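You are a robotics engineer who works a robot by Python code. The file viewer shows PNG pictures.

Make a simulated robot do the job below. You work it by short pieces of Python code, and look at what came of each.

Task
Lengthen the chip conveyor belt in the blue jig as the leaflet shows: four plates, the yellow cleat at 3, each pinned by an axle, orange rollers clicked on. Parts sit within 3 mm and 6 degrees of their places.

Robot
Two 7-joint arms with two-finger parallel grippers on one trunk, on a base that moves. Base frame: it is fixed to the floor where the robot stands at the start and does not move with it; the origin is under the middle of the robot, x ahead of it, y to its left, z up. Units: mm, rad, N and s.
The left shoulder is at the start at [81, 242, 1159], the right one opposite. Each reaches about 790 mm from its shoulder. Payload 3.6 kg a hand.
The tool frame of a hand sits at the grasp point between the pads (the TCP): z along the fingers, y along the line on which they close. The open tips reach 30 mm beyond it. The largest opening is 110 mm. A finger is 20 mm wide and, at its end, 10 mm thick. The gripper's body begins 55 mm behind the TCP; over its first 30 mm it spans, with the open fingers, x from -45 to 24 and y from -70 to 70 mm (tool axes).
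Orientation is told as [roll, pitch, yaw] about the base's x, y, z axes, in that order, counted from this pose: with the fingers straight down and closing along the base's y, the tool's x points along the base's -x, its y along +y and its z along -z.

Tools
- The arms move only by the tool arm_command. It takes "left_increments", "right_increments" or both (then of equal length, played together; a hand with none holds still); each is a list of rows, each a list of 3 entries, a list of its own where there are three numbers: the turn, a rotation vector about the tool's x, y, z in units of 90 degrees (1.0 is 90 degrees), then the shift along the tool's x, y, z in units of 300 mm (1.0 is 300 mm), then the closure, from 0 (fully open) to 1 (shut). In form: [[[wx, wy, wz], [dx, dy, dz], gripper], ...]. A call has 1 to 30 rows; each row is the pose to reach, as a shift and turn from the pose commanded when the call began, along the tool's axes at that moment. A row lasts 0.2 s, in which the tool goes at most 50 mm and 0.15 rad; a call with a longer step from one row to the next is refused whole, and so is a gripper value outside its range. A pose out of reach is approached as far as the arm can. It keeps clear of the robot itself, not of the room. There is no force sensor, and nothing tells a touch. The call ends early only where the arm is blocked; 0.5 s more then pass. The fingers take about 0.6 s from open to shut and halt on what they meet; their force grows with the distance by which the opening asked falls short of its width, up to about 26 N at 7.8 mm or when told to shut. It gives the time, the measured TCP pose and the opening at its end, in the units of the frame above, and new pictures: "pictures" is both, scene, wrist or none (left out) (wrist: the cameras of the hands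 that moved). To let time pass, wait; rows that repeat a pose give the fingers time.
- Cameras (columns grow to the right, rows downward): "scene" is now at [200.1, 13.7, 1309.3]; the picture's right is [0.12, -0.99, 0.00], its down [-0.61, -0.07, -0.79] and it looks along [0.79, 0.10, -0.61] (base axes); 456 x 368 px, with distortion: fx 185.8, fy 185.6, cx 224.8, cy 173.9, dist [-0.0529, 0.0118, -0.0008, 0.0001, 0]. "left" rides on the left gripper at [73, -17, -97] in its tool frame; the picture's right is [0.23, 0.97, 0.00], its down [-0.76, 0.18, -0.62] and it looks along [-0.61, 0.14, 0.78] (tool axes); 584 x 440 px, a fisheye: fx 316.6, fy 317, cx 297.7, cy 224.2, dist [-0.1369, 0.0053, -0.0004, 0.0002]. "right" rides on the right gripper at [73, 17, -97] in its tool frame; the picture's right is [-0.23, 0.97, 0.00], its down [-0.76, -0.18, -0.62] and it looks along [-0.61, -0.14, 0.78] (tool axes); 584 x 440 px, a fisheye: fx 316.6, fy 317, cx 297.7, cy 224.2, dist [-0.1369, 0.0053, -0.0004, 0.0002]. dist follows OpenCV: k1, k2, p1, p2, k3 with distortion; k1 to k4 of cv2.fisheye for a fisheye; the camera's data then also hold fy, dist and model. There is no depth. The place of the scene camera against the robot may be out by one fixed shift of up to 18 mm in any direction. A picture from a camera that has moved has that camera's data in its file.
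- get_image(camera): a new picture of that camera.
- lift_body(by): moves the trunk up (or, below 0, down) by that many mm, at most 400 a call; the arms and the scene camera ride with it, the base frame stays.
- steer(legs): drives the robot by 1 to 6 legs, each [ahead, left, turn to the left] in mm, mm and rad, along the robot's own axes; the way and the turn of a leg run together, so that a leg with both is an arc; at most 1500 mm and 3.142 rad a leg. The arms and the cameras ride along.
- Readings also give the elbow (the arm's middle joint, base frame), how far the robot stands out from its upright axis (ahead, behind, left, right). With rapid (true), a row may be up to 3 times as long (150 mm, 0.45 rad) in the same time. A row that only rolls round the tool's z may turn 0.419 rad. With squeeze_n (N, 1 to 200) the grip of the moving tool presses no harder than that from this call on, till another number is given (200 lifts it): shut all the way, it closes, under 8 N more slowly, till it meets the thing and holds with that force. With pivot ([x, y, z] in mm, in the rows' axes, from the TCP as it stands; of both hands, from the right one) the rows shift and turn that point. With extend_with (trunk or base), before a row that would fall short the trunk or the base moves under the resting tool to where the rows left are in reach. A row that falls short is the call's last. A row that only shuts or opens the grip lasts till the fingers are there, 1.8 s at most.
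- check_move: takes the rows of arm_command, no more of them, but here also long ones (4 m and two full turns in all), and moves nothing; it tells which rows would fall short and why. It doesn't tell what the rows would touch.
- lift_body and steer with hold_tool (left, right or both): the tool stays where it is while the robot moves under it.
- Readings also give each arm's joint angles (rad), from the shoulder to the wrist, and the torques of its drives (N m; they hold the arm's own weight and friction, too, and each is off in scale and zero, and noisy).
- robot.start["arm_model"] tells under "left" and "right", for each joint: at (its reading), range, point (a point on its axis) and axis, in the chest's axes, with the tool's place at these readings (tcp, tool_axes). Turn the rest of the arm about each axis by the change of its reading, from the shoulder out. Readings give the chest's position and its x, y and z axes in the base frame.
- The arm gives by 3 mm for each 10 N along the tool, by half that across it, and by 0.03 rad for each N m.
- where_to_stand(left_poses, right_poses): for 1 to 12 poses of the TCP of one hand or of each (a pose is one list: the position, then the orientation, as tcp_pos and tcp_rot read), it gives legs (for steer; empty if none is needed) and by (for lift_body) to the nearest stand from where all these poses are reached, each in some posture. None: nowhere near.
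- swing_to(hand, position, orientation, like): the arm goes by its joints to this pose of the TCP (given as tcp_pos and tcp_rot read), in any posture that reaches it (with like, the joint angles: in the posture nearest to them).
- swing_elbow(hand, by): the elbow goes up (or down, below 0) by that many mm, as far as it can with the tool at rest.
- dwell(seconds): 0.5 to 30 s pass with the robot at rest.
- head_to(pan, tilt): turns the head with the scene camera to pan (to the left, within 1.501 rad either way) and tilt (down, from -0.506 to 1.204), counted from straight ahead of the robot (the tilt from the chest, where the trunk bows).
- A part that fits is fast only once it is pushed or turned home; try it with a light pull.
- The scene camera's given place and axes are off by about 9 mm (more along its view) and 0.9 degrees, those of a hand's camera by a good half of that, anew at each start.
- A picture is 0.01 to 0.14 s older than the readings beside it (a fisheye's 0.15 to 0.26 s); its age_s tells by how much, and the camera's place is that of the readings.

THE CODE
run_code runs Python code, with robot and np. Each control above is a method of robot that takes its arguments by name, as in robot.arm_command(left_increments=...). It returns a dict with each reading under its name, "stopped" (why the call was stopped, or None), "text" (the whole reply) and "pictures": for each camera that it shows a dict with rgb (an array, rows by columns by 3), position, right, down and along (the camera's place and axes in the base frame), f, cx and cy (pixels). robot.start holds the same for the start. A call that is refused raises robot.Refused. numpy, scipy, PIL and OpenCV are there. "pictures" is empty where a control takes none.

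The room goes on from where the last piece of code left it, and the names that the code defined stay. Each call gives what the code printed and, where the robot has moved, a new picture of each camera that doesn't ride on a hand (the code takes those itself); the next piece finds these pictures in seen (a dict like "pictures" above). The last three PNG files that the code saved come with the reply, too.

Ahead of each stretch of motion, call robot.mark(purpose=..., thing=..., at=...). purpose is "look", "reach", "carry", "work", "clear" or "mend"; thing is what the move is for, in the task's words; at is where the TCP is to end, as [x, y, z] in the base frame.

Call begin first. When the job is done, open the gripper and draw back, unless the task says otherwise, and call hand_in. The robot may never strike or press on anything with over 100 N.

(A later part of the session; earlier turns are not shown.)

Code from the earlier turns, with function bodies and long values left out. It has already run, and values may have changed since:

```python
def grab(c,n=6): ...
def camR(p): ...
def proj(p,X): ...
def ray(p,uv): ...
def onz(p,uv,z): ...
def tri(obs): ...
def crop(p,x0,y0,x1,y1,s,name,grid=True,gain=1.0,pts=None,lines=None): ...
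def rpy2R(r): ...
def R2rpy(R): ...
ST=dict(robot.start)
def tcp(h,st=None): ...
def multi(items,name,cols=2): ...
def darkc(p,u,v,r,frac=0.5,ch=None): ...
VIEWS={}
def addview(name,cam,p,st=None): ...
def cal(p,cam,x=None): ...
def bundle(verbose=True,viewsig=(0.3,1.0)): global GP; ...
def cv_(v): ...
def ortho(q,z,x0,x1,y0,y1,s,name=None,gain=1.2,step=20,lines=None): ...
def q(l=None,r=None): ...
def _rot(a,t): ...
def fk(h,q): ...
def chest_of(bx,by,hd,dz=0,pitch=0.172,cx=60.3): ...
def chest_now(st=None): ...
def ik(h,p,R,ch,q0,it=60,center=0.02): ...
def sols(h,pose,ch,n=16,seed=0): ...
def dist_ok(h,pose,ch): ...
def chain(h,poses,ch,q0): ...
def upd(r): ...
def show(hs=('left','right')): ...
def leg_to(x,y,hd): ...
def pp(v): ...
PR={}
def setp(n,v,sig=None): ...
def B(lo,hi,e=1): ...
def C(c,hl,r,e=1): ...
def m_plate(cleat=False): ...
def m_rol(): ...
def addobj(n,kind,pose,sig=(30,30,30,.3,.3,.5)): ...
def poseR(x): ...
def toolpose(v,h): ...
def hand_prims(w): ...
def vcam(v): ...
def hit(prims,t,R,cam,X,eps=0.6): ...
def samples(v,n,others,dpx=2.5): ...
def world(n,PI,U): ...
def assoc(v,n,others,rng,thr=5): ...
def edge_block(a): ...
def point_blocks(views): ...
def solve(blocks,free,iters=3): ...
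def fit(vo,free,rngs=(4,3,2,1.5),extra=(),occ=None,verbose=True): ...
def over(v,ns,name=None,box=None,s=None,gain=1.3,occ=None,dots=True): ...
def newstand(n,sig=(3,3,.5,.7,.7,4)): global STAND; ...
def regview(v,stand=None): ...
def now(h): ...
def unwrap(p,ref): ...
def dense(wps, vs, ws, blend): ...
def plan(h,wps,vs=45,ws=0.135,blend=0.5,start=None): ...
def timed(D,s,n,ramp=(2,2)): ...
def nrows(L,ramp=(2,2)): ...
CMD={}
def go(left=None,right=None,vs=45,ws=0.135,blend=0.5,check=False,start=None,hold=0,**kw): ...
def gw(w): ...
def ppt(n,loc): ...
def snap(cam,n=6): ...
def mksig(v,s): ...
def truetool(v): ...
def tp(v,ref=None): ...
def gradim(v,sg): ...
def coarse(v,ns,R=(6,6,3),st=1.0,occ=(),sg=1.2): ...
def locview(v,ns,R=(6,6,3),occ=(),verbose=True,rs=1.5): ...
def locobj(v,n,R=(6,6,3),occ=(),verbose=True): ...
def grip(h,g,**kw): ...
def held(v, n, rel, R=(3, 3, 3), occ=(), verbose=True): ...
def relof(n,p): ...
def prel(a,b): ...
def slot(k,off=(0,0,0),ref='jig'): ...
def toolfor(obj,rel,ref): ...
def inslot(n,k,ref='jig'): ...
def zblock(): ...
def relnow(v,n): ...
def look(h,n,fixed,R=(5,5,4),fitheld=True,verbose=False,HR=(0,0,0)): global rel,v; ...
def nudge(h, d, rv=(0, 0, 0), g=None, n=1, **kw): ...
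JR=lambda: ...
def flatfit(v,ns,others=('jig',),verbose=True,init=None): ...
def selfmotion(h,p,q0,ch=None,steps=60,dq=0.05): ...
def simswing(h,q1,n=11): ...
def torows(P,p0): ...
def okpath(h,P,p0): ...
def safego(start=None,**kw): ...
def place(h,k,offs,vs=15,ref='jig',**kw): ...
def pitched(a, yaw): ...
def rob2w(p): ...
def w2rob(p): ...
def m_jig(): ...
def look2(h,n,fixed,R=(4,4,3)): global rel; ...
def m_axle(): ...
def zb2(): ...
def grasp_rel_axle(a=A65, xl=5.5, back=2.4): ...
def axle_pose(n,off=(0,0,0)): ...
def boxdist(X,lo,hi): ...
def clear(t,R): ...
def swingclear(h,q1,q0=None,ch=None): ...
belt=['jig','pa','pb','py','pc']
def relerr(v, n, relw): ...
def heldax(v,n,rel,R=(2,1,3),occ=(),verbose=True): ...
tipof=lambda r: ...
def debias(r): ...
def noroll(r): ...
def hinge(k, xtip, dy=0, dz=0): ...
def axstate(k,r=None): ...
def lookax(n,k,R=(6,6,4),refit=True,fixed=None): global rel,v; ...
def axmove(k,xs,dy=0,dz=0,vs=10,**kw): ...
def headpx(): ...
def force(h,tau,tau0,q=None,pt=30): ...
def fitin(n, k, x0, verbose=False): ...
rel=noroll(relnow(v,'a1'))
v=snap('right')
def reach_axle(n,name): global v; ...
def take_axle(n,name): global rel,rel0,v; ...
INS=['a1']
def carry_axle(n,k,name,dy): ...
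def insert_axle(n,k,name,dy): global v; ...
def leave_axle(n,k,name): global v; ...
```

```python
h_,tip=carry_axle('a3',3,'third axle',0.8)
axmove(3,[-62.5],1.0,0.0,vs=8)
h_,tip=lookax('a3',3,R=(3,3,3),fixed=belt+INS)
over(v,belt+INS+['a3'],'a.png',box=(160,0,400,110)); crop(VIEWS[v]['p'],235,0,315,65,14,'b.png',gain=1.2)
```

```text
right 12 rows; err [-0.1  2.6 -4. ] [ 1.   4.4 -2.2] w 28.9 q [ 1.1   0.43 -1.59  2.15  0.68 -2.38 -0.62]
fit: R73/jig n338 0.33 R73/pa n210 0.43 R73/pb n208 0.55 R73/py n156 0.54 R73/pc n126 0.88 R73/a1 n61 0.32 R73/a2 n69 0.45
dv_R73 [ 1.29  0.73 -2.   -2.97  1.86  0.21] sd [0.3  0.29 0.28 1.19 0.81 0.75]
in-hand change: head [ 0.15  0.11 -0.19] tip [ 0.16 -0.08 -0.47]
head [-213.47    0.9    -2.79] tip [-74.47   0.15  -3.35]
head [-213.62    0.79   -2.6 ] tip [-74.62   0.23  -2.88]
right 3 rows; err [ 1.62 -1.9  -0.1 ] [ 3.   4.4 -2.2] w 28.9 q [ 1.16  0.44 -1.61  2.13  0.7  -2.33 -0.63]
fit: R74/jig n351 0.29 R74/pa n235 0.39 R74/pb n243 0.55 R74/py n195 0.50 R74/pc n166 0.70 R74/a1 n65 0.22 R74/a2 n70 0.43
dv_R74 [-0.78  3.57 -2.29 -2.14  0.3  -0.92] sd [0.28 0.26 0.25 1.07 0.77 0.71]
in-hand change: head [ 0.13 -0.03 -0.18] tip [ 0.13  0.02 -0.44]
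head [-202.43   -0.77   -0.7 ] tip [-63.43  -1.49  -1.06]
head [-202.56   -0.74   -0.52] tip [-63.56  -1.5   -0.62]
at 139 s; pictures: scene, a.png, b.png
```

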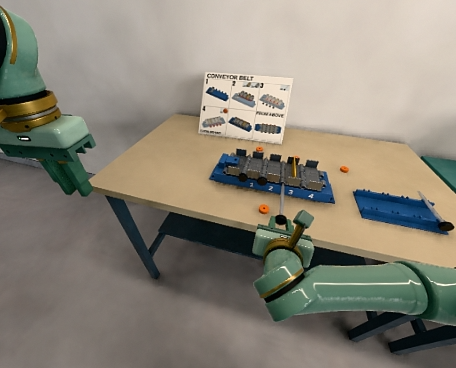

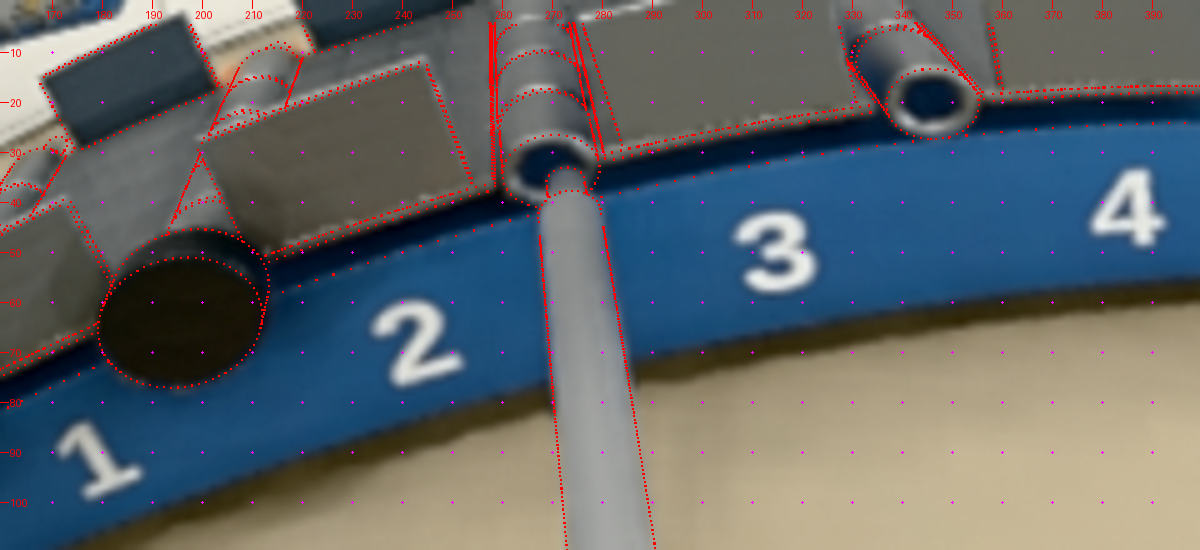

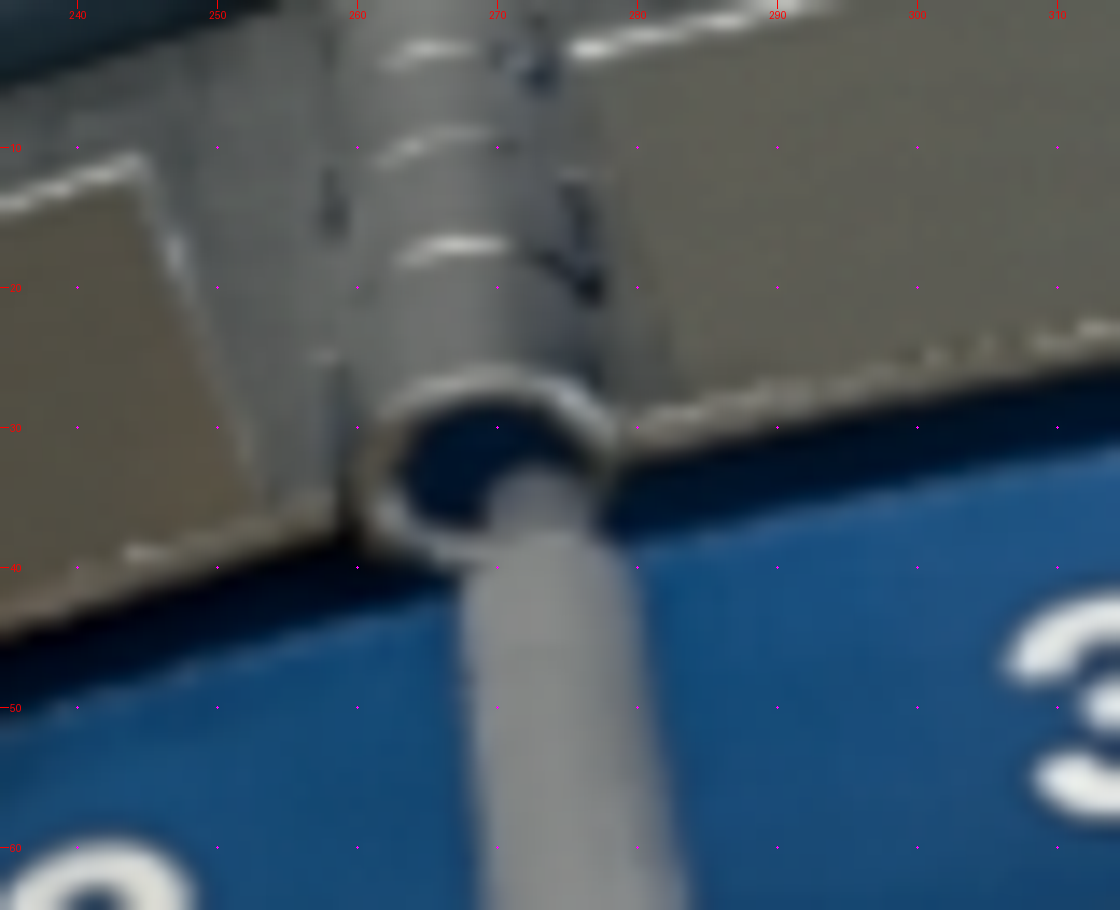

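```python
print(insert_axle('a3',3,'third axle',0.7))
over(v,belt+INS+['a3'],'a.png',box=(140,0,460,215))
```

```text
right 5 rows; err [3.34 0.3  1.6 ] [-4.  10.4  0.8] w 28.9 q [ 1.23  0.45 -1.64  2.07  0.67 -2.19 -0.68]
fit: R75/jig n383 0.30 R75/pa n253 0.32 R75/pb n342 0.56 R75/py n326 0.48 R75/pc n265 0.52 R75/a1 n72 0.24 R75/a2 n74 0.40
dv_R75 [-0.84  2.62 -1.77 -2.56  1.52  0.17] sd [0.22 0.2  0.18 0.88 0.64 0.55]
head [-176.27    0.45    1.28] tip [-37.27   0.96   1.8 ]
right 4 rows; err [ 1.18  0.31 -0.5 ] [3.  7.4 1.8] w 28.9 q [ 1.28  0.45 -1.65  1.99  0.65 -2.08 -0.73]
fit: R76/jig n403 0.32 R76/pa n268 0.28 R76/pb n378 0.48 R76/py n437 0.38 R76/pc n378 0.62 R76/a1 n77 0.30 R76/a2 n84 0.41
dv_R76 [-0.75  2.23 -1.19 -4.8   1.39  2.03] sd [0.17 0.15 0.15 0.75 0.54 0.46]
head [-150.82    1.33    0.61] tip [-11.82   1.48   0.87]
right 7 rows; err [ 2.51  1.54 -0.8 ] [1.  7.4 1.8] w 28.9 q [ 1.41  0.43 -1.7   1.73  0.59 -1.72 -0.88]
fit: R77/jig n476 0.32 R77/pa n387 0.29 R77/pb n605 0.50 R77/py n908 0.35 R77/pc n647 0.42 R77/a1 n92 0.46 R77/a2 n107 0.48
dv_R77 [ 0.02  5.04 -2.   -1.26 -1.51 -3.09] sd [0.07 0.06 0.06 0.42 0.32 0.22]
head [-72.63   0.96  -0.11] tip [66.37  1.63  0.63]
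a3 head at [-72.98   0.5    0.18]
right 4 rows; err [-0.47 -0.21  0.1 ] [-13.   -3.6 -11.2] w 28.9 q [ 1.42  0.42 -1.7   1.69  0.6  -1.68 -0.9 ]
force [14.97  1.86 -1.52]
fit: R78/jig n501 0.35 R78/pa n412 0.27 R78/pb n610 0.52 R78/py n896 0.42 R78/pc n674 0.45 R78/a1 n94 0.47 R78/a2 n109 0.50
dv_R78 [-0.52  0.51  0.52  0.42  1.54 -2.42] sd [0.06 0.06 0.05 0.39 0.31 0.2 ]
head [-60.69   1.05   0.  ] tip [78.31  1.14 -0.65]
a3 head at [-61.1    0.78   0.46]
True
at 144 s; pictures: scene, a.png
```

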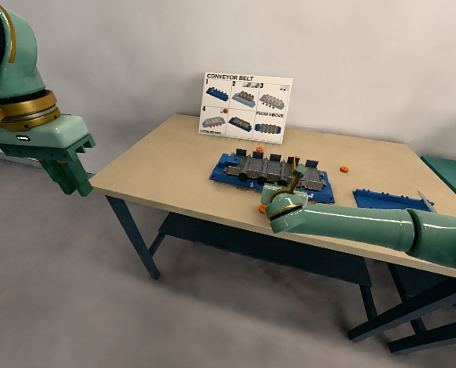

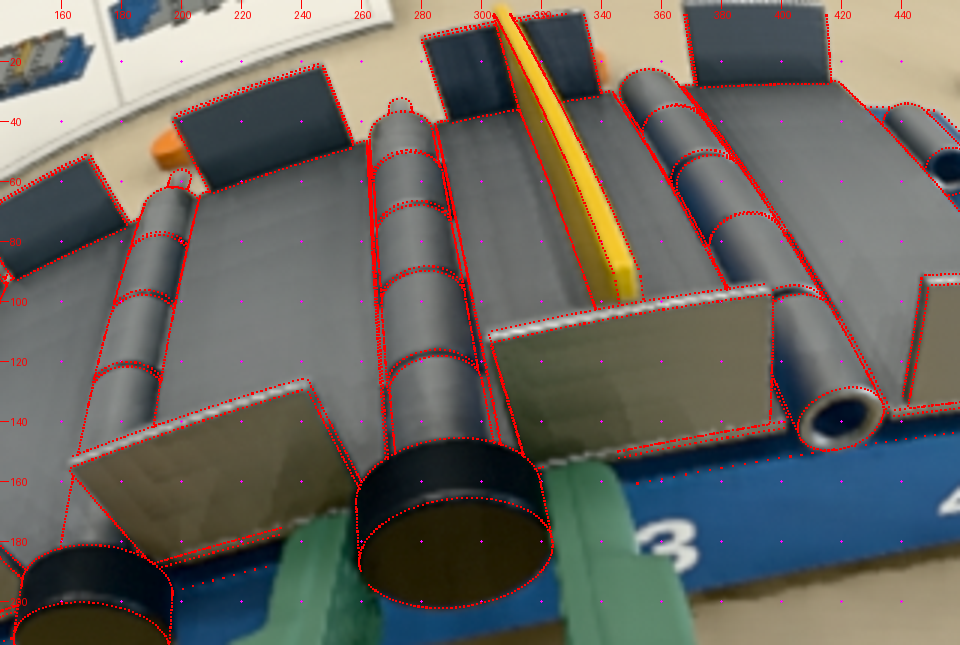

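```python
leave_axle('a3',3,'third axle')
reach_axle('a4','fourth axle')
over(v,['a4','jig','pc'],'b.png',box=(0,0,584,300),s=2)
```

```text
right 3 rows; err [ 3.95 -0.66 -0.95] [-3.2 -2.9 -5.8] w 40.0 q [ 1.41  0.45 -1.66  1.81  0.65 -1.81 -0.87]
a3 head at [-61.23   0.95   0.43]
pb vs place 2 [ 0.94  1.18 -0.01] deg [ 0.01 -0.01 -0.08]
py vs place 3 [0.7  0.77 0.01] deg [0.01 0.   0.13]
pc vs place 4 [0.12 0.31 0.02] deg [-0.01 -0.01  0.44]
right 12 rows; err [-1.31  0.85  1.75] [4.  3.5 1.1] w 42.0 q [ 1.41  1.62 -1.77  1.85 -0.16 -0.43 -1.15]
fit: R80/a4 n247 0.18 R80/jig n57 0.41 R80/pc n264 0.51
dv_R80 [ 1.46 -0.56  1.69  2.3  -3.29 -0.1 ] sd [0.22 0.35 0.39 1.88 1.04 0.5 ]
(array([ 23.67,   0.79, -31.69]), array([ 0.01,  0.1 , -0.05]))
at 150 s; pictures: scene, b.png
```

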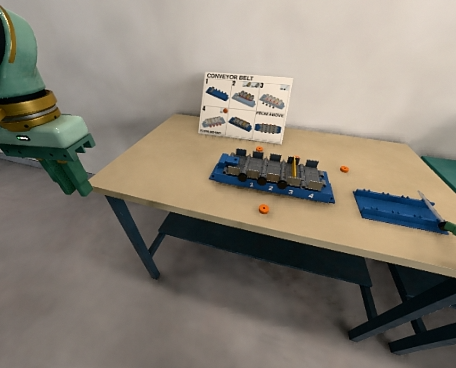

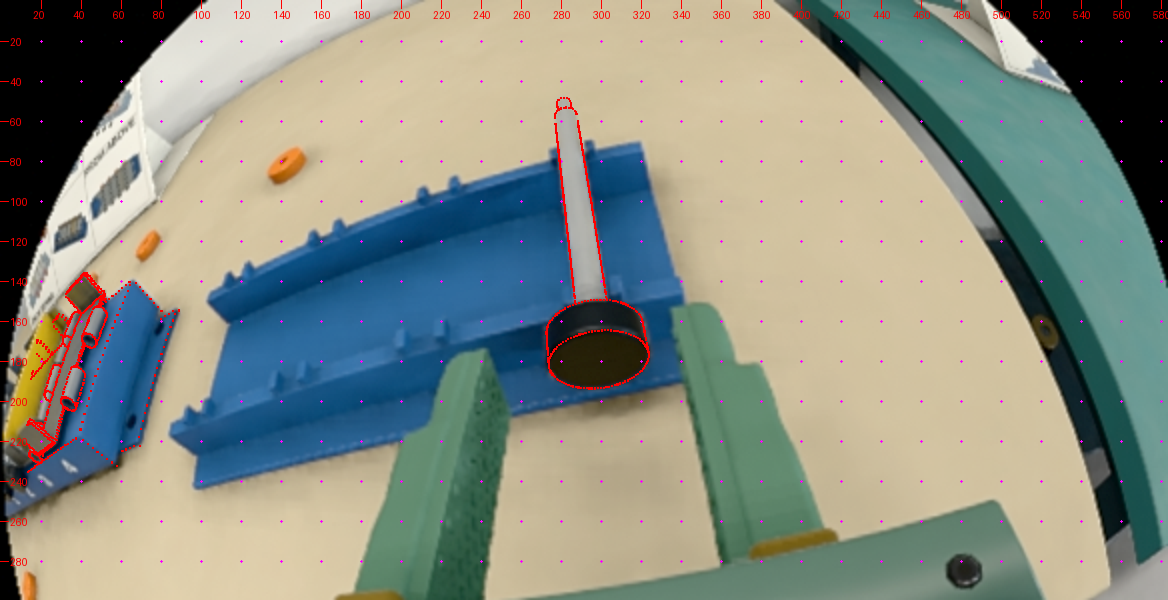

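```python
take_axle('a4','fourth axle')
assert abs(ST['right_grip_width']-28.7)<1
h_,tip=carry_axle('a4',4,'fourth axle',0.3)
axmove(4,[-62.5],0.3,0.0,vs=8)
h_,tip=lookax('a4',4,R=(3,3,3),fixed=belt+INS)
over(v,belt+INS+['a4'],'a.png',box=(160,0,400,110)); crop(VIEWS[v]['p'],235,0,315,65,14,'b.png',gain=1.2)
```

```text
right 4 rows; err [-3.57  1.38  1.35] [1.  2.5 0.1] w 37.0 q [ 1.36  1.51 -1.79  1.71 -0.33 -0.43 -0.95]
fit: R81/a4 n297 0.14 R81/jig n49 0.41 R81/pc n168 0.39
dv_R81 [ 1.33  0.85  0.62  1.09 -4.14 -1.38] sd [0.13 0.25 0.27 1.7  0.82 0.52]
grasp error [ 2.09 -0.74 -1.75] [-0.13  0.11 -0.16]
bias [-0.09  0.    0.12]
width 29.0
right 3 rows; err [0.16 1.11 0.87] [ 6.4 -4.9 -3.8] w 29.0 q [ 1.43  1.56 -1.75  1.78 -0.06 -0.41 -1.24]
fit: R82/a4 n299 0.21
a4 [ 562.34 -260.94  916.34] deg [0.   0.58 3.67] sd [0.18 0.06 0.24] [0.   0.13 0.05]
held [-0.46  0.38 -0.38] tip [-0.47  1.67 -0.57]
right 11 rows; err [ 1.25 -0.73 -2.32] [-2.   3.2 -0.4] w 29.0 q [ 1.15  0.66 -1.65  2.3   0.59 -2.24 -0.65]
fit: R83/jig n316 0.30 R83/pa n201 0.33 R83/pb n222 0.33 R83/py n260 0.51 R83/pc n173 0.56 R83/a1 n57 0.24 R83/a2 n63 0.33 R83/a3 n68 0.41
dv_R83 [ 0.4  -0.09 -1.07 -5.22 -0.72  0.71] sd [0.26 0.27 0.27 1.02 0.73 0.7 ]
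in-hand change: head [ 0.17  0.06 -0.15] tip [ 0.17 -0.11  0.07]
head [-212.71   -2.92   -1.18] tip [-73.71  -2.59  -1.07]
head [-212.89   -2.97   -1.03] tip [-73.89  -2.48  -1.14]
right 3 rows; err [0.26 2.67 0.18] [-2.   3.2 -0.4] w 29.0 q [ 1.17  0.65 -1.64  2.27  0.6  -2.21 -0.68]
fit: R84/jig n318 0.29 R84/pa n210 0.25 R84/pb n258 0.37 R84/py n304 0.49 R84/pc n233 0.58 R84/a1 n56 0.27 R84/a2 n65 0.37 R84/a3 n68 0.36
dv_R84 [ 0.46  0.55 -1.46 -4.61 -1.94 -1.32] sd [0.24 0.25 0.25 0.96 0.69 0.66]
in-hand change: head [ 0.13  0.02 -0.11] tip [ 0.13 -0.1  -0.08]
head [-202.28    0.99    1.02] tip [-63.28   1.46   0.82]
head [-202.4     0.97    1.13] tip [-63.4    1.56   0.9 ]
at 157 s; pictures: scene, a.png, b.png
```

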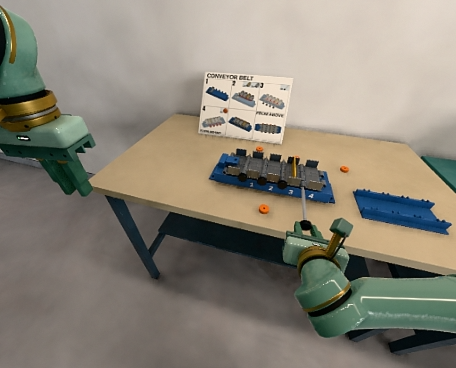

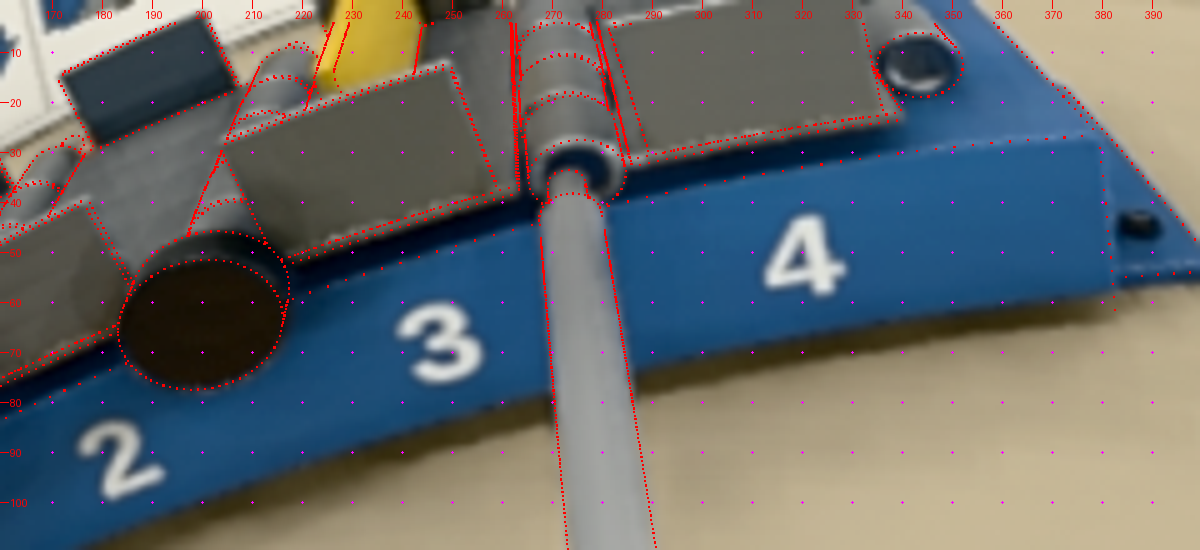

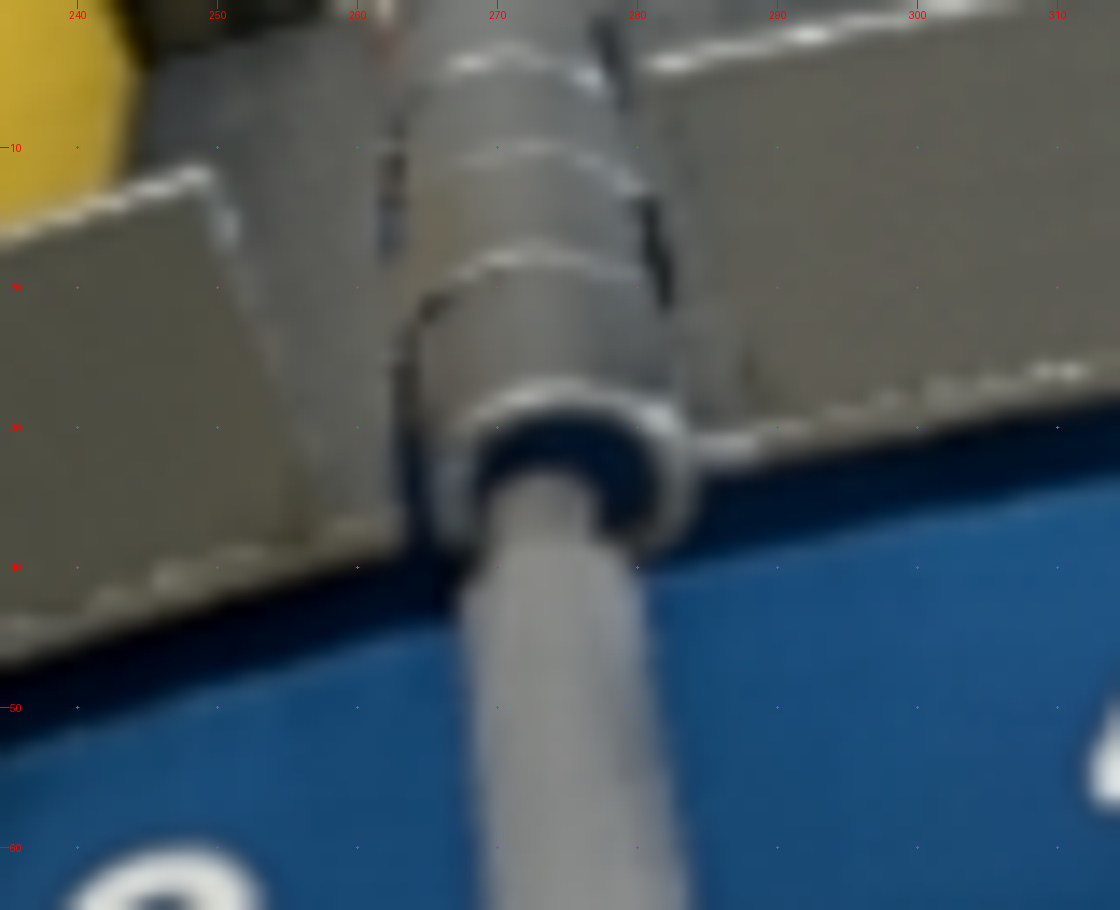

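```python
print(insert_axle('a4',4,'fourth axle',0.5))
over(v,belt+INS+['a4'],'a.png',box=(140,0,460,215))
```

```text
right 5 rows; err [ 2.61  2.47 -1.62] [16.   7.2  7.6] w 29.0 q [ 1.22  0.65 -1.65  2.2   0.59 -2.11 -0.72]
fit: R85/jig n342 0.31 R85/pa n218 0.27 R85/pb n272 0.32 R85/py n407 0.41 R85/pc n336 0.70 R85/a1 n62 0.29 R85/a2 n68 0.31 R85/a3 n70 0.39
dv_R85 [ 1.99  2.36 -3.59 -4.45 -2.29 -0.1 ] sd [0.19 0.2  0.2  0.85 0.58 0.54]
head [-178.33    0.96    0.54] tip [-39.33   0.36   0.64]
right 4 rows; err [ 2.55  0.68 -0.22] [12.  13.2  8.6] w 29.0 q [ 1.27  0.66 -1.66  2.12  0.56 -1.97 -0.78]
fit: R86/jig n368 0.35 R86/pa n241 0.23 R86/pb n316 0.29 R86/py n489 0.37 R86/pc n463 0.54 R86/a1 n64 0.24 R86/a2 n75 0.25 R86/a3 n81 0.44
dv_R86 [ 0.82  0.45 -1.29 -9.22 -1.52  2.45] sd [0.15 0.16 0.15 0.72 0.5  0.44]
head [-148.96    0.19    0.04] tip [-9.97  0.16  0.56]
right 7 rows; err [-2.12  1.01  1.18] [-6.   8.2 -8.4] w 29.0 q [ 1.39  0.62 -1.7   1.87  0.52 -1.66 -0.91]
fit: R87/jig n427 0.31 R87/pa n317 0.29 R87/pb n414 0.30 R87/py n787 0.31 R87/pc n701 0.41 R87/a1 n75 0.35 R87/a2 n88 0.43 R87/a3 n93 0.62
dv_R87 [ 0.4   3.34 -1.57 -2.56 -3.98 -1.48] sd [0.07 0.07 0.07 0.46 0.33 0.25]
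head [-76.17   0.28  -0.5 ] tip [62.82  0.61  0.1 ]
a4 head at [-76.75   0.04   0.23]
False
at 162 s; pictures: scene, a.png
```

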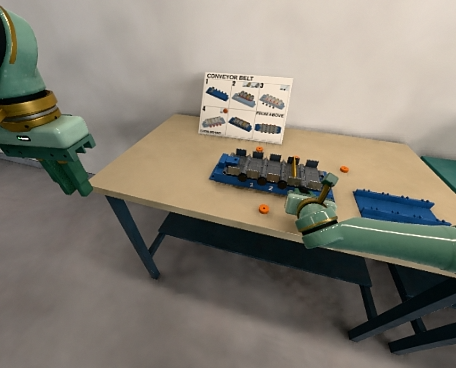

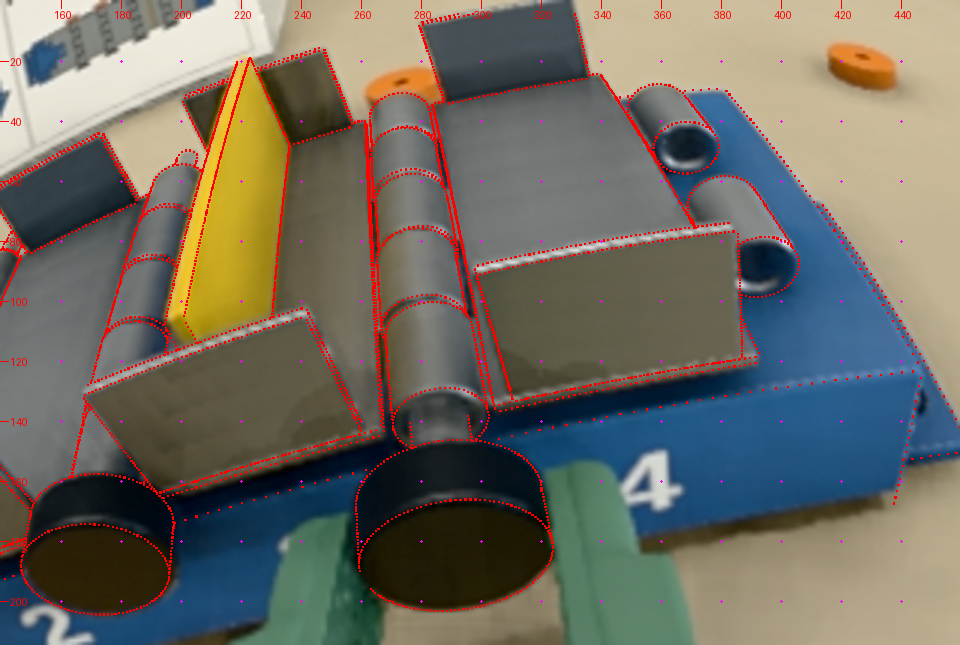

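```python
f0=np.array(ST['right_joint torques']); print(f0)
axmove(4,[79.5],0.5,0.0,vs=6)
print('force',force('right',ST['right_joint torques'],f0)[0],ST['right_joint torques'])
h_,tip=lookax('a4',4,R=(4,3,3),refit=False,fixed=belt+INS); o=fitin('a4',4,-60.5)
over(v,belt+INS+['a4'],'a.png',box=(140,0,460,215))
```

```text
[13.28  0.79  6.42  1.24 -0.67 -0.44 -0.07]
right 5 rows; err [-0.8   0.95  0.88] [ 6.  -0.8  1.6] w 29.0 q [ 1.41  0.61 -1.69  1.81  0.53 -1.61 -0.94]
force [15.43  2.98 -0.86] [17.94, 1.55, 9.28, -2.06, -1.5, -0.51, -0.12]
fit: R88/jig n422 0.37 R88/pa n336 0.28 R88/pb n445 0.27 R88/py n806 0.31 R88/pc n667 0.51 R88/a1 n78 0.36 R88/a2 n100 0.41 R88/a3 n103 0.59
dv_R88 [ 0.49  0.38 -0.1  -1.44 -4.75 -0.14] sd [0.07 0.06 0.06 0.42 0.32 0.22]
head [-60.74   0.67  -0.23] tip [78.26  0.34 -0.65]
a4 head at [-61.22   0.41   0.41]
at 163 s; pictures: scene, a.png
```

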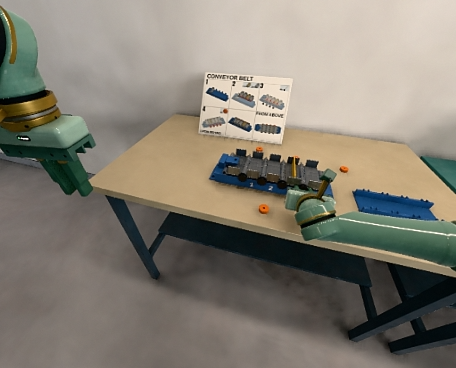

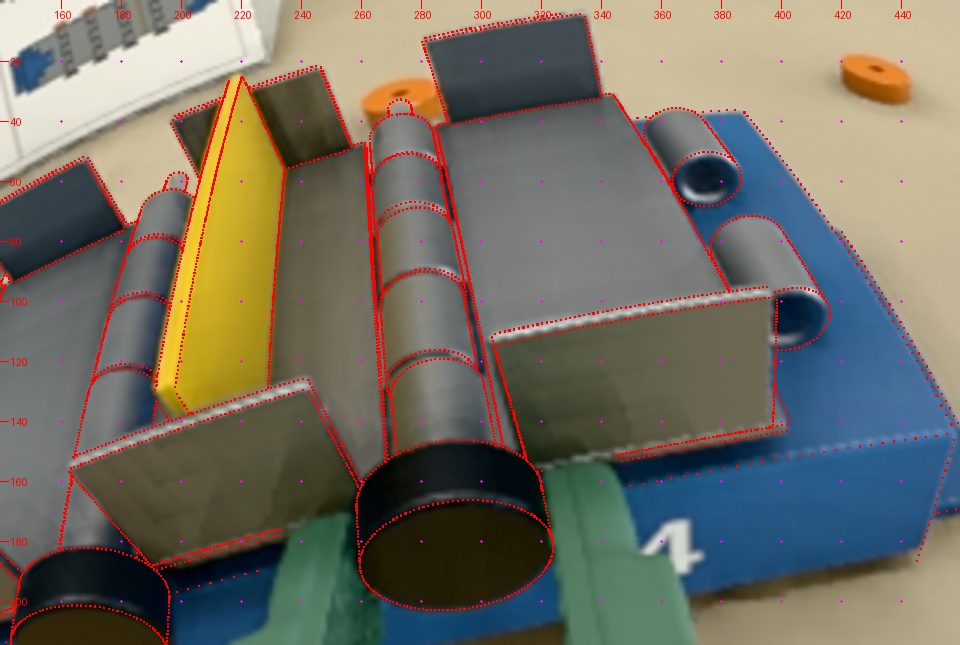

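```python
zt=PR['jig'][2]-7.88-45; print('table',zt)
setp('sh_rol',[14.2,5.5,2.7],[1,1,.5])
rols=['rA','rB','rC','rD']
for n,k in zip(rols,'ABCD'): addobj(n,'rol',[*PR['pt_rol'+k][:2],zt+5.5,0,-np.pi/2+1e-3,0],[5,5,2,1e-6,1e-6,1e-6])
VR={'L0':['rA','rB','rD'],'R0':['rA','rC','rD'],'S1':rols,'R1':['rB','rC'],'L1':['rB'],'R42':['rA','rC'],'R46':['rA'],'R43':['rD'],'R44':['rD'],'L6':['rB'],'L11':['rB']}
zb3=(lambda:np.array([PR[n][2]-PR['sh_rol'][1]-zt for n in rols])/0.3,rols+['sh_rol'],5.)
fit(VR,rols,(4,3,2),extra=[zb3],verbose=False); fit(VR,rols+['sh_rol'],(2,1.5,1.5),extra=[zb3])
over('R46',['rA'],'a.png',s=12); over('R42',['rA'],'b.png',s=12)
A55=np.radians(55)
def rel_roller(a=A55,h=2.0,dl=-1.0):
    up=np.array([np.sin(a),0,-np.cos(a)]); fw=np.array([np.cos(a),0,np.sin(a)])
    return np.array([-9.6,0,30])+dl*fw+(PR['sh_rol'][1]-h)*up,np.c_[up,np.cross(fw,up),fw]
relR=rel_roller(); print(relR,np.linalg.det(relR[1]))
def roller_lying(n,dirn,off=(0,0,0)):
    fw=np.array([np.cos(dirn),np.sin(dirn),0]); up=np.array([0,0,1.]); R=np.c_[up,np.cross(fw,up),fw]
    return PR[n][:3]+fw*off[0]+up*off[2],R
def roller_on(k,x,dy=0,dz=0):
    ex=JR()[:,0]; ez=np.array([0,0,-1.]); return PR['jig'][:3]+JR()@np.array([x,31.75-63.5*k+dy,dz]),np.c_[ex,np.cross(ez,ex),ez]
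refL=[0,0,0,0,0,-3.1]
print(toolfor(roller_on(1,71),relR,refL),toolfor(roller_lying('rB',np.radians(-70)),relR,refL),toolfor(roller_lying('rA',0),relR,refL))
```

```text
table 847.2065342707351
fit: L0/rA n54 0.47 L0/rB n43 0.29 L0/rD n40 0.19 R0/rA n46 0.29 R0/rC n30 0.27 R0/rD n42 0.21 S1/rA n33 0.50 S1/rB n29 0.20 S1/rC n29 0.14 S1/rD n27 0.20 R1/rB n48 0.17 R1/rC n48 0.21 L1/rB n44 0.24 R42/rA n73 0.17 R42/rC n64 0.15 R46/rA n95 0.18 R43/rD n59 0.11 R44/rD n65 0.16 L6/rB n67 0.15 L11/rB n65 0.39
rA [483.86 227.92 852.58] deg [  0.   -89.94   0.  ] sd [0.08 0.07 0.09] [0. 0. 0.]
rB [825.78 305.57 853.  ] deg [  0.   -89.94   0.  ] sd [0.25 0.11 0.21] [0. 0. 0.]
rC [804.32 144.89 852.81] deg [  0.   -89.94   0.  ] sd [0.23 0.14 0.2 ] [0. 0. 0.]
rD [794.86 -43.68 853.19] deg [  0.   -89.94   0.  ] sd [0.33 0.12 0.19] [0. 0. 0.]
sh_rol [14.81  5.45  2.95] sd [0.04 0.06 0.09]
(array([-7.35,  0.  , 27.2 ]), array([[ 0.82, -0.  ,  0.57],
       [ 0.  ,  1.  ,  0.  ],
       [-0.57,  0.  ,  0.82]])) 1.0
[710.31 324.87 918.15   0.    -0.61  -3.08] [819.6  322.54 874.62  -0.     0.96  -4.36] [465.79 227.92 874.2    0.     0.96  -3.14]
at 163 s; pictures: a.png, b.png
```

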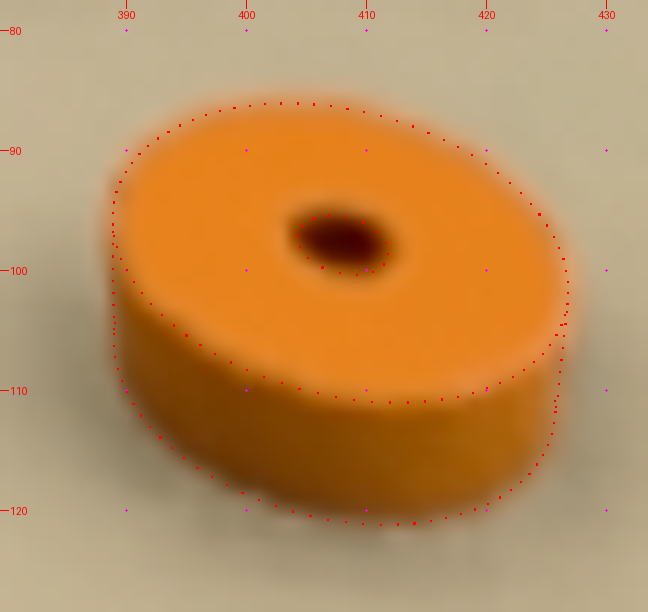

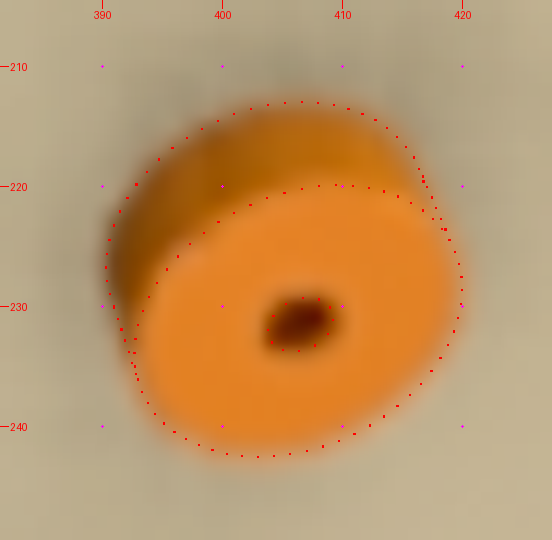

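```python
def back_pose(k,a,gap=0,dz=0):
    # closed fingertips' front corner against the head's outer face
    o=pitched(a,PR['jig'][5]); o[2]-=2*np.pi*(o[2]>0); R=rpy2R(o)
    p=PR['jig'][:3]+JR()@np.array([-71.5-gap,31.75-63.5*k+0.5,dz]); return np.r_[p-R@np.array([9.6,0,30]),o]
def segd(a,b,c,d):
    u=np.linspace(0,1,12)[:,None]; A=a+(b-a)*u; Bb=c+(d-c)*u; return np.linalg.norm(A[:,None]-Bb[None],axis=2).min()
def skel(h,q,ch):
    t,R,ax,pt=fk(h,q); c,Rc=ch; return [c+Rc@x for x in(pt[1],pt[3],pt[5],t-55*R[:,2])]
dirs={'rB':-68,'rC':-82,'rD':-85}
for st in [(200,130,0),(170,170,-0.15),(200,200,-0.1),(150,150,-0.25),(200,150,0.1)]:
    ch=chest_of(*st); print('stand',st)
    seqR=[back_pose(k,np.radians(15)) for k in(1,2,3,4)]
    oR=chain('right',seqR,ch,[1.7,0.3,-1.6,1.8,1.7,-1.6,-1.2])
    for o_ in oR: print('   R',o_[0],round(o_[1],1),o_[2].round(),round(o_[3],2))
    seq=[toolfor(roller_on(1,71),relR,refL)]
    for k,n in zip((2,3,4),('rB','rC','rD')): seq+=[toolfor(roller_lying(n,np.radians(dirs[n])),relR,refL),toolfor(roller_on(k,71),relR,refL)]
    for q0 in ([1.9,0.5,-1.9,1.2,-1.9,2.0,0.5],[1.9,0.5,-1.9,1.2,1.9,-2.0,-1.5]):
        oL=chain('left',seq,ch,q0)
        for i,o_ in enumerate(oL):
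            a=skel('left',o_[0],ch); b=skel('right',oR[i//2][0],ch)
            print('   L',o_[0],round(o_[1],1),o_[2].round(),round(o_[3],2),'arms',round(min(segd(a[i],a[i+1],b[j],b[j+1]) for i in range(3) for j in range(3))))
        print()
```

```text
stand (200, 130, 0)
   R [ 1.64 -0.38 -1.66  1.54  1.86 -1.95 -0.63] 5.7 [ 556.   31. 1128.] 0.02
   R [ 1.71 -0.2  -1.71  1.81  1.87 -1.88 -0.57] 0.0 [ 579.  -22. 1147.] 0.03
   R [ 1.77 -0.01 -1.75  2.03  1.84 -1.82 -0.55] 0.0 [ 591.  -80. 1162.] 0.22
   R [ 1.78  0.19 -1.78  2.22  1.8  -1.8  -0.57] 0.0 [ 591. -144. 1167.] 0.29
   L [ 1.76  0.4  -1.95  1.05 -1.75  2.17 -0.11] 0.1 [ 577.  468. 1156.] 0.61 arms 130
   L [ 1.21  0.76 -1.25  1.25 -1.28  0.93 -1.42] 0.0 [ 496.  566. 1043.] 0.64 arms 182
   L [ 1.74  0.24 -1.93  0.95 -1.72  2.17 -0.05] 0.0 [ 589.  420. 1150.] 0.64 arms 160
   L [ 1.28  0.44 -1.34  1.16 -1.36  0.95 -1.39] 0.0 [ 546.  479. 1035.] 0.65 arms 191
   L [ 1.71  0.05 -1.91  0.76 -1.72  2.21 -0.05] 0.0 [ 592.  360. 1140.] 0.45 arms 183
   L [ 1.34 -0.1  -1.38  0.7  -1.39  0.89 -1.35] 0.0 [ 564.  313. 1043.] 0.31 arms 130
   L [ 1.63 -0.3  -1.95  0.2  -1.89  2.47 -0.38] 0.5 [ 566.  253. 1116.] 0.1 arms 150

   L [ 1.64  0.43 -1.69  1.05  2.84 -2.37 -1.54] 1.0 [ 573.  475. 1126.] 0.02 arms 129
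   L [ 0.78  0.19  0.04  1.25  1.63 -1.85 -2.98] 222.6 [479. 432. 926.] 0.02 arms 132
   L [ 1.61  0.27 -1.62  0.95  2.84 -2.39 -1.45] 149.1 [ 585.  427. 1117.] 0.02 arms 160
   L [ 0.87  0.06 -0.3   1.16  1.63 -1.69 -2.98] 234.3 [501. 383. 939.] 0.02 arms 128
   L [ 1.56  0.07 -1.51  0.76  2.81 -2.47 -1.37] 149.5 [ 588.  365. 1106.] 0.02 arms 183
   L [ 1.13 -0.2  -0.75  0.72  1.63 -1.19 -2.98] 276.5 [ 538.  289. 1004.] 0.02 arms 96
   L [ 1.54 -0.31 -1.07  0.2   2.44 -2.67 -1.41] 144.8 [ 566.  252. 1115.] 0.02 arms 149

stand (170, 170, -0.15)
   R [ 1.61 -0.38 -1.64  1.5   1.81 -1.92 -0.82] 12.8 [ 507.   19. 1121.] 0.02
   R [ 1.68 -0.2  -1.68  1.75  1.82 -1.86 -0.79] 0.0 [ 522.  -37. 1137.] 0.02
   R [ 1.72  0.   -1.71  1.95  1.8  -1.81 -0.8 ] 0.0 [ 525.  -99. 1148.] 0.22
   R [ 1.72  0.21 -1.73  2.1   1.77 -1.79 -0.86] 0.0 [ 514. -164. 1149.] 0.41
   L [ 1.75  0.52 -1.92  1.07 -1.74  2.16 -0.04] 0.1 [ 586.  483. 1153.] 0.64 arms 149
   L [ 1.17  0.88 -1.23  1.3  -1.26  0.83 -1.33] 0.0 [ 506.  588. 1049.] 0.67 arms 200
   L [ 1.73  0.35 -1.9   0.95 -1.71  2.16  0.01] 0.1 [ 596.  432. 1147.] 0.67 arms 175
   L [ 1.27  0.54 -1.32  1.17 -1.35  0.89 -1.32] 0.0 [ 557.  493. 1038.] 0.68 arms 206
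   L [ 1.7   0.14 -1.89  0.73 -1.71  2.21 -0.02] 0.0 [ 596.  367. 1138.] 0.54 arms 194
   L [ 1.35 -0.05 -1.34  0.61 -1.37  0.88 -1.37] 0.1 [ 564.  312. 1048.] 0.36 arms 131
   L [ 1.65 -0.16 -1.94  0.28 -1.77  2.37 -0.23] 9.8 [ 571.  276. 1122.] 0.15 arms 173

   L [ 1.62  0.54 -1.65  1.08  2.83 -2.35 -1.5 ] 0.2 [ 582.  489. 1124.] 0.03 arms 148
   L [ 0.73  0.3   0.05  1.31  1.64 -1.74 -2.98] 213.5 [478. 464. 922.] 0.02 arms 162
   L [ 1.59  0.37 -1.57  0.95  2.82 -2.38 -1.41] 134.3 [ 592.  438. 1113.] 0.02 arms 175
   L [ 0.87  0.17 -0.3   1.18  1.63 -1.58 -2.98] 229.6 [508. 408. 941.] 0.02 arms 149
   L [ 1.55  0.16 -1.45  0.73  2.78 -2.48 -1.34] 138.4 [ 592.  371. 1103.] 0.02 arms 194
   L [ 1.18 -0.14 -0.7   0.63  1.63 -1.13 -2.98] 286.1 [ 543.  295. 1015.] 0.02 arms 104
   L [ 1.52 -0.23 -0.67  0.19  2.11 -2.71 -1.36] 144.0 [ 565.  265. 1116.] 0.02 arms 160

stand (200, 200, -0.1)
   R [ 1.69 -0.28 -1.7   1.76  1.85 -1.89 -0.64] 0.0 [ 556.   35. 1141.] 0.13
   R [ 1.74 -0.08 -1.74  1.98  1.83 -1.83 -0.63] 0.1 [ 567.  -25. 1155.] 0.14
   R [ 1.77  0.12 -1.77  2.16  1.79 -1.79 -0.66] 0.0 [ 566.  -88. 1162.] 0.33
   R [ 1.75  0.35 -1.77  2.31  1.75 -1.8  -0.73] 0.0 [ 549. -158. 1157.] 0.2
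   L [ 1.75  0.44 -1.89  1.17 -1.7   2.09  0.11] 0.0 [ 606.  511. 1152.] 0.68 arms 167
   L [ 1.2   0.83 -1.31  1.43 -1.34  0.72 -1.14] 0.0 [ 526.  623. 1048.] 0.69 arms 209
   L [ 1.72  0.27 -1.87  1.02 -1.67  2.1   0.15] 0.1 [ 615.  456. 1146.] 0.67 arms 201
   L [ 1.29  0.46 -1.39  1.24 -1.41  0.8  -1.17] 0.0 [ 578.  517. 1037.] 0.65 arms 229
   L [ 1.69  0.05 -1.86  0.78 -1.69  2.16  0.1 ] 0.0 [ 612.  389. 1137.] 0.45 arms 222
   L [ 1.35 -0.17 -1.37  0.58 -1.39  0.83 -1.31] 0.0 [ 575.  323. 1049.] 0.23 arms 143
   L [ 1.64 -0.28 -1.91  0.28 -1.77  2.34 -0.15] 8.8 [ 580.  292. 1121.] 0.02 arms 191

   L [ 1.61  0.47 -1.63  1.17  2.8  -2.28 -1.42] 0.2 [ 602.  517. 1120.] 0.06 arms 167
   L [ 0.69  0.37 -0.2   1.43  1.65 -1.53 -2.98] 193.3 [484. 522. 920.] 0.02 arms 193
   L [ 1.57  0.29 -1.55  1.02  2.79 -2.33 -1.34] 102.5 [ 611.  462. 1109.] 0.02 arms 201
   L [ 0.88  0.18 -0.52  1.25  1.63 -1.42 -2.98] 212.1 [527. 450. 941.] 0.02 arms 182
   L [ 1.53  0.06 -1.44  0.78  2.75 -2.43 -1.28] 109.6 [ 608.  392. 1099.] 0.02 arms 221
   L [ 1.19 -0.24 -0.81  0.6   1.63 -1.05 -2.98] 279.5 [ 556.  311. 1021.] 0.02 arms 121
   L [ 1.52 -0.35 -0.68  0.18  2.06 -2.64 -1.36] 126.0 [ 574.  281. 1117.] 0.02 arms 179

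stand (150, 150, -0.25)
   R [ 1.52 -0.38 -1.59  1.29  1.74 -1.95 -0.98] 148.6 [ 466.  -32. 1099.] 0.02
   R [ 1.6  -0.36 -1.63  1.51  1.78 -1.89 -0.96] 133.8 [ 471.  -40. 1119.] 0.02
   R [ 1.65 -0.16 -1.66  1.73  1.79 -1.83 -0.96] 0.0 [ 479. -103. 1130.] 0.06
   R [ 1.68  0.04 -1.68  1.89  1.77 -1.79 -1.01] 0.0 [ 473. -166. 1137.] 0.26
   L [ 1.76  0.69 -1.92  1.11 -1.78  2.18 -0.09] 0.1 [ 580.  474. 1154.] 0.64 arms 192
   L [ 1.1   1.02 -1.16  1.28 -1.16  0.86 -1.44] 0.0 [ 500.  569. 1058.] 0.67 arms 259
   L [ 1.74  0.54 -1.9   1.03 -1.73  2.16 -0.01] 0.1 [ 593.  427. 1149.] 0.67 arms 159
   L [ 1.23  0.71 -1.27  1.21 -1.3   0.91 -1.38] 0.0 [ 551.  484. 1042.] 0.68 arms 187
   L [ 1.72  0.36 -1.89  0.86 -1.71  2.18  0.01] 0.0 [ 599.  370. 1143.] 0.68 arms 187
   L [ 1.33  0.19 -1.33  0.81 -1.38  0.85 -1.28] 0.0 [ 574.  325. 1042.] 0.6 arms 142
   L [ 1.68  0.11 -1.89  0.54 -1.75  2.28 -0.1 ] 0.0 [ 590.  293. 1130.] 0.5 arms 191

   L [ 1.63  0.72 -1.67  1.11  2.84 -2.34 -1.55] 0.2 [ 576.  479. 1128.] 0.03 arms 192
   L [ 0.71  0.31  0.32  1.28  1.63 -1.91 -2.98] 217.0 [482. 421. 921.] 0.02 arms 196
   L [ 1.6   0.56 -1.6   1.03  2.83 -2.36 -1.46] 146.5 [ 590.  433. 1119.] 0.02 arms 159
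   L [ 0.81  0.22 -0.07  1.22  1.63 -1.72 -2.98] 227.0 [502. 378. 933.] 0.02 arms 127
   L [ 1.56  0.37 -1.5   0.86  2.81 -2.42 -1.37] 144.6 [ 595.  376. 1108.] 0.02 arms 187
   L [ 1.1   0.04 -0.62  0.82  1.62 -1.2  -2.98] 258.6 [542. 295. 992.] 0.02 arms 100
   L [ 1.53  0.11 -1.31  0.54  2.72 -2.57 -1.31] 131.6 [ 586.  295. 1101.] 0.02 arms 190

stand (200, 150, 0.1)
   R [ 1.71 -0.23 -1.71  1.72  1.89 -1.9  -0.52] 0.0 [ 588.   46. 1146.] 0.17
   R [ 1.77 -0.05 -1.75  1.97  1.87 -1.84 -0.47] 0.1 [ 607.   -8. 1162.] 0.19
   R [ 1.8   0.14 -1.79  2.18  1.83 -1.81 -0.46] 0.0 [ 616.  -67. 1171.] 0.33
   R [ 1.79  0.36 -1.81  2.36  1.78 -1.82 -0.48] 0.0 [ 612. -134. 1169.] 0.15
   L [ 1.74  0.14 -1.97  0.81 -1.77  2.26 -0.24] 0.1 [ 564.  447. 1148.] 0.54 arms 128
   L [ 1.27  0.55 -1.29  1.11 -1.33  0.96 -1.42] 0.0 [ 493.  562. 1039.] 0.58 arms 199
   L [ 1.7  -0.05 -1.96  0.62 -1.78  2.31 -0.25] 0.0 [ 567.  388. 1137.] 0.36 arms 146
   L [ 1.31  0.21 -1.36  0.95 -1.37  1.01 -1.47] 0.0 [ 536.  462. 1037.] 0.38 arms 194
   L [ 1.62 -0.38 -2.13  0.09 -1.81  2.54 -0.56] 13.9 [ 544.  288. 1111.] 0.02 arms 115
   L [ 1.36 -0.38 -1.33  0.31 -1.36  1.01 -1.6 ] 26.8 [ 529.  283. 1061.] 0.02 arms 96
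   L [ 1.73 -0.31 -2.11  0.35 -1.45  2.21 -0.12] 191.5 [ 555.  310. 1141.] 0.02 arms 200

   L [ 1.6   0.17 -1.61  0.81  2.84 -2.51 -1.51] 8.3 [ 560.  453. 1116.] 0.02 arms 127
   L [ 0.88  0.15 -0.19  1.12  1.62 -1.68 -2.98] 241.0 [474. 461. 945.] 0.02 arms 150
   L [ 1.57 -0.02 -1.52  0.62  2.83 -2.57 -1.44] 158.1 [ 564.  393. 1109.] 0.02 arms 146
   L [ 0.99 -0.05 -0.45  0.96  1.63 -1.57 -2.98] 263.9 [501. 394. 967.] 0.02 arms 134
   L [ 1.51 -0.36 -0.77  0.19  2.2  -2.8  -1.39] 169.6 [ 549.  299. 1116.] 0.02 arms 127
   L [ 1.27 -0.38 -0.69  0.26  1.73 -1.1  -2.98] 446.3 [ 529.  292. 1052.] 0.02 arms 106
   L [ 1.46 -0.38 -0.17  0.31  1.43 -2.69 -1.45] 210.1 [ 550.  307. 1108.] 0.02 arms 193
at 163 s; pictures: none, as the robot has not moved
```

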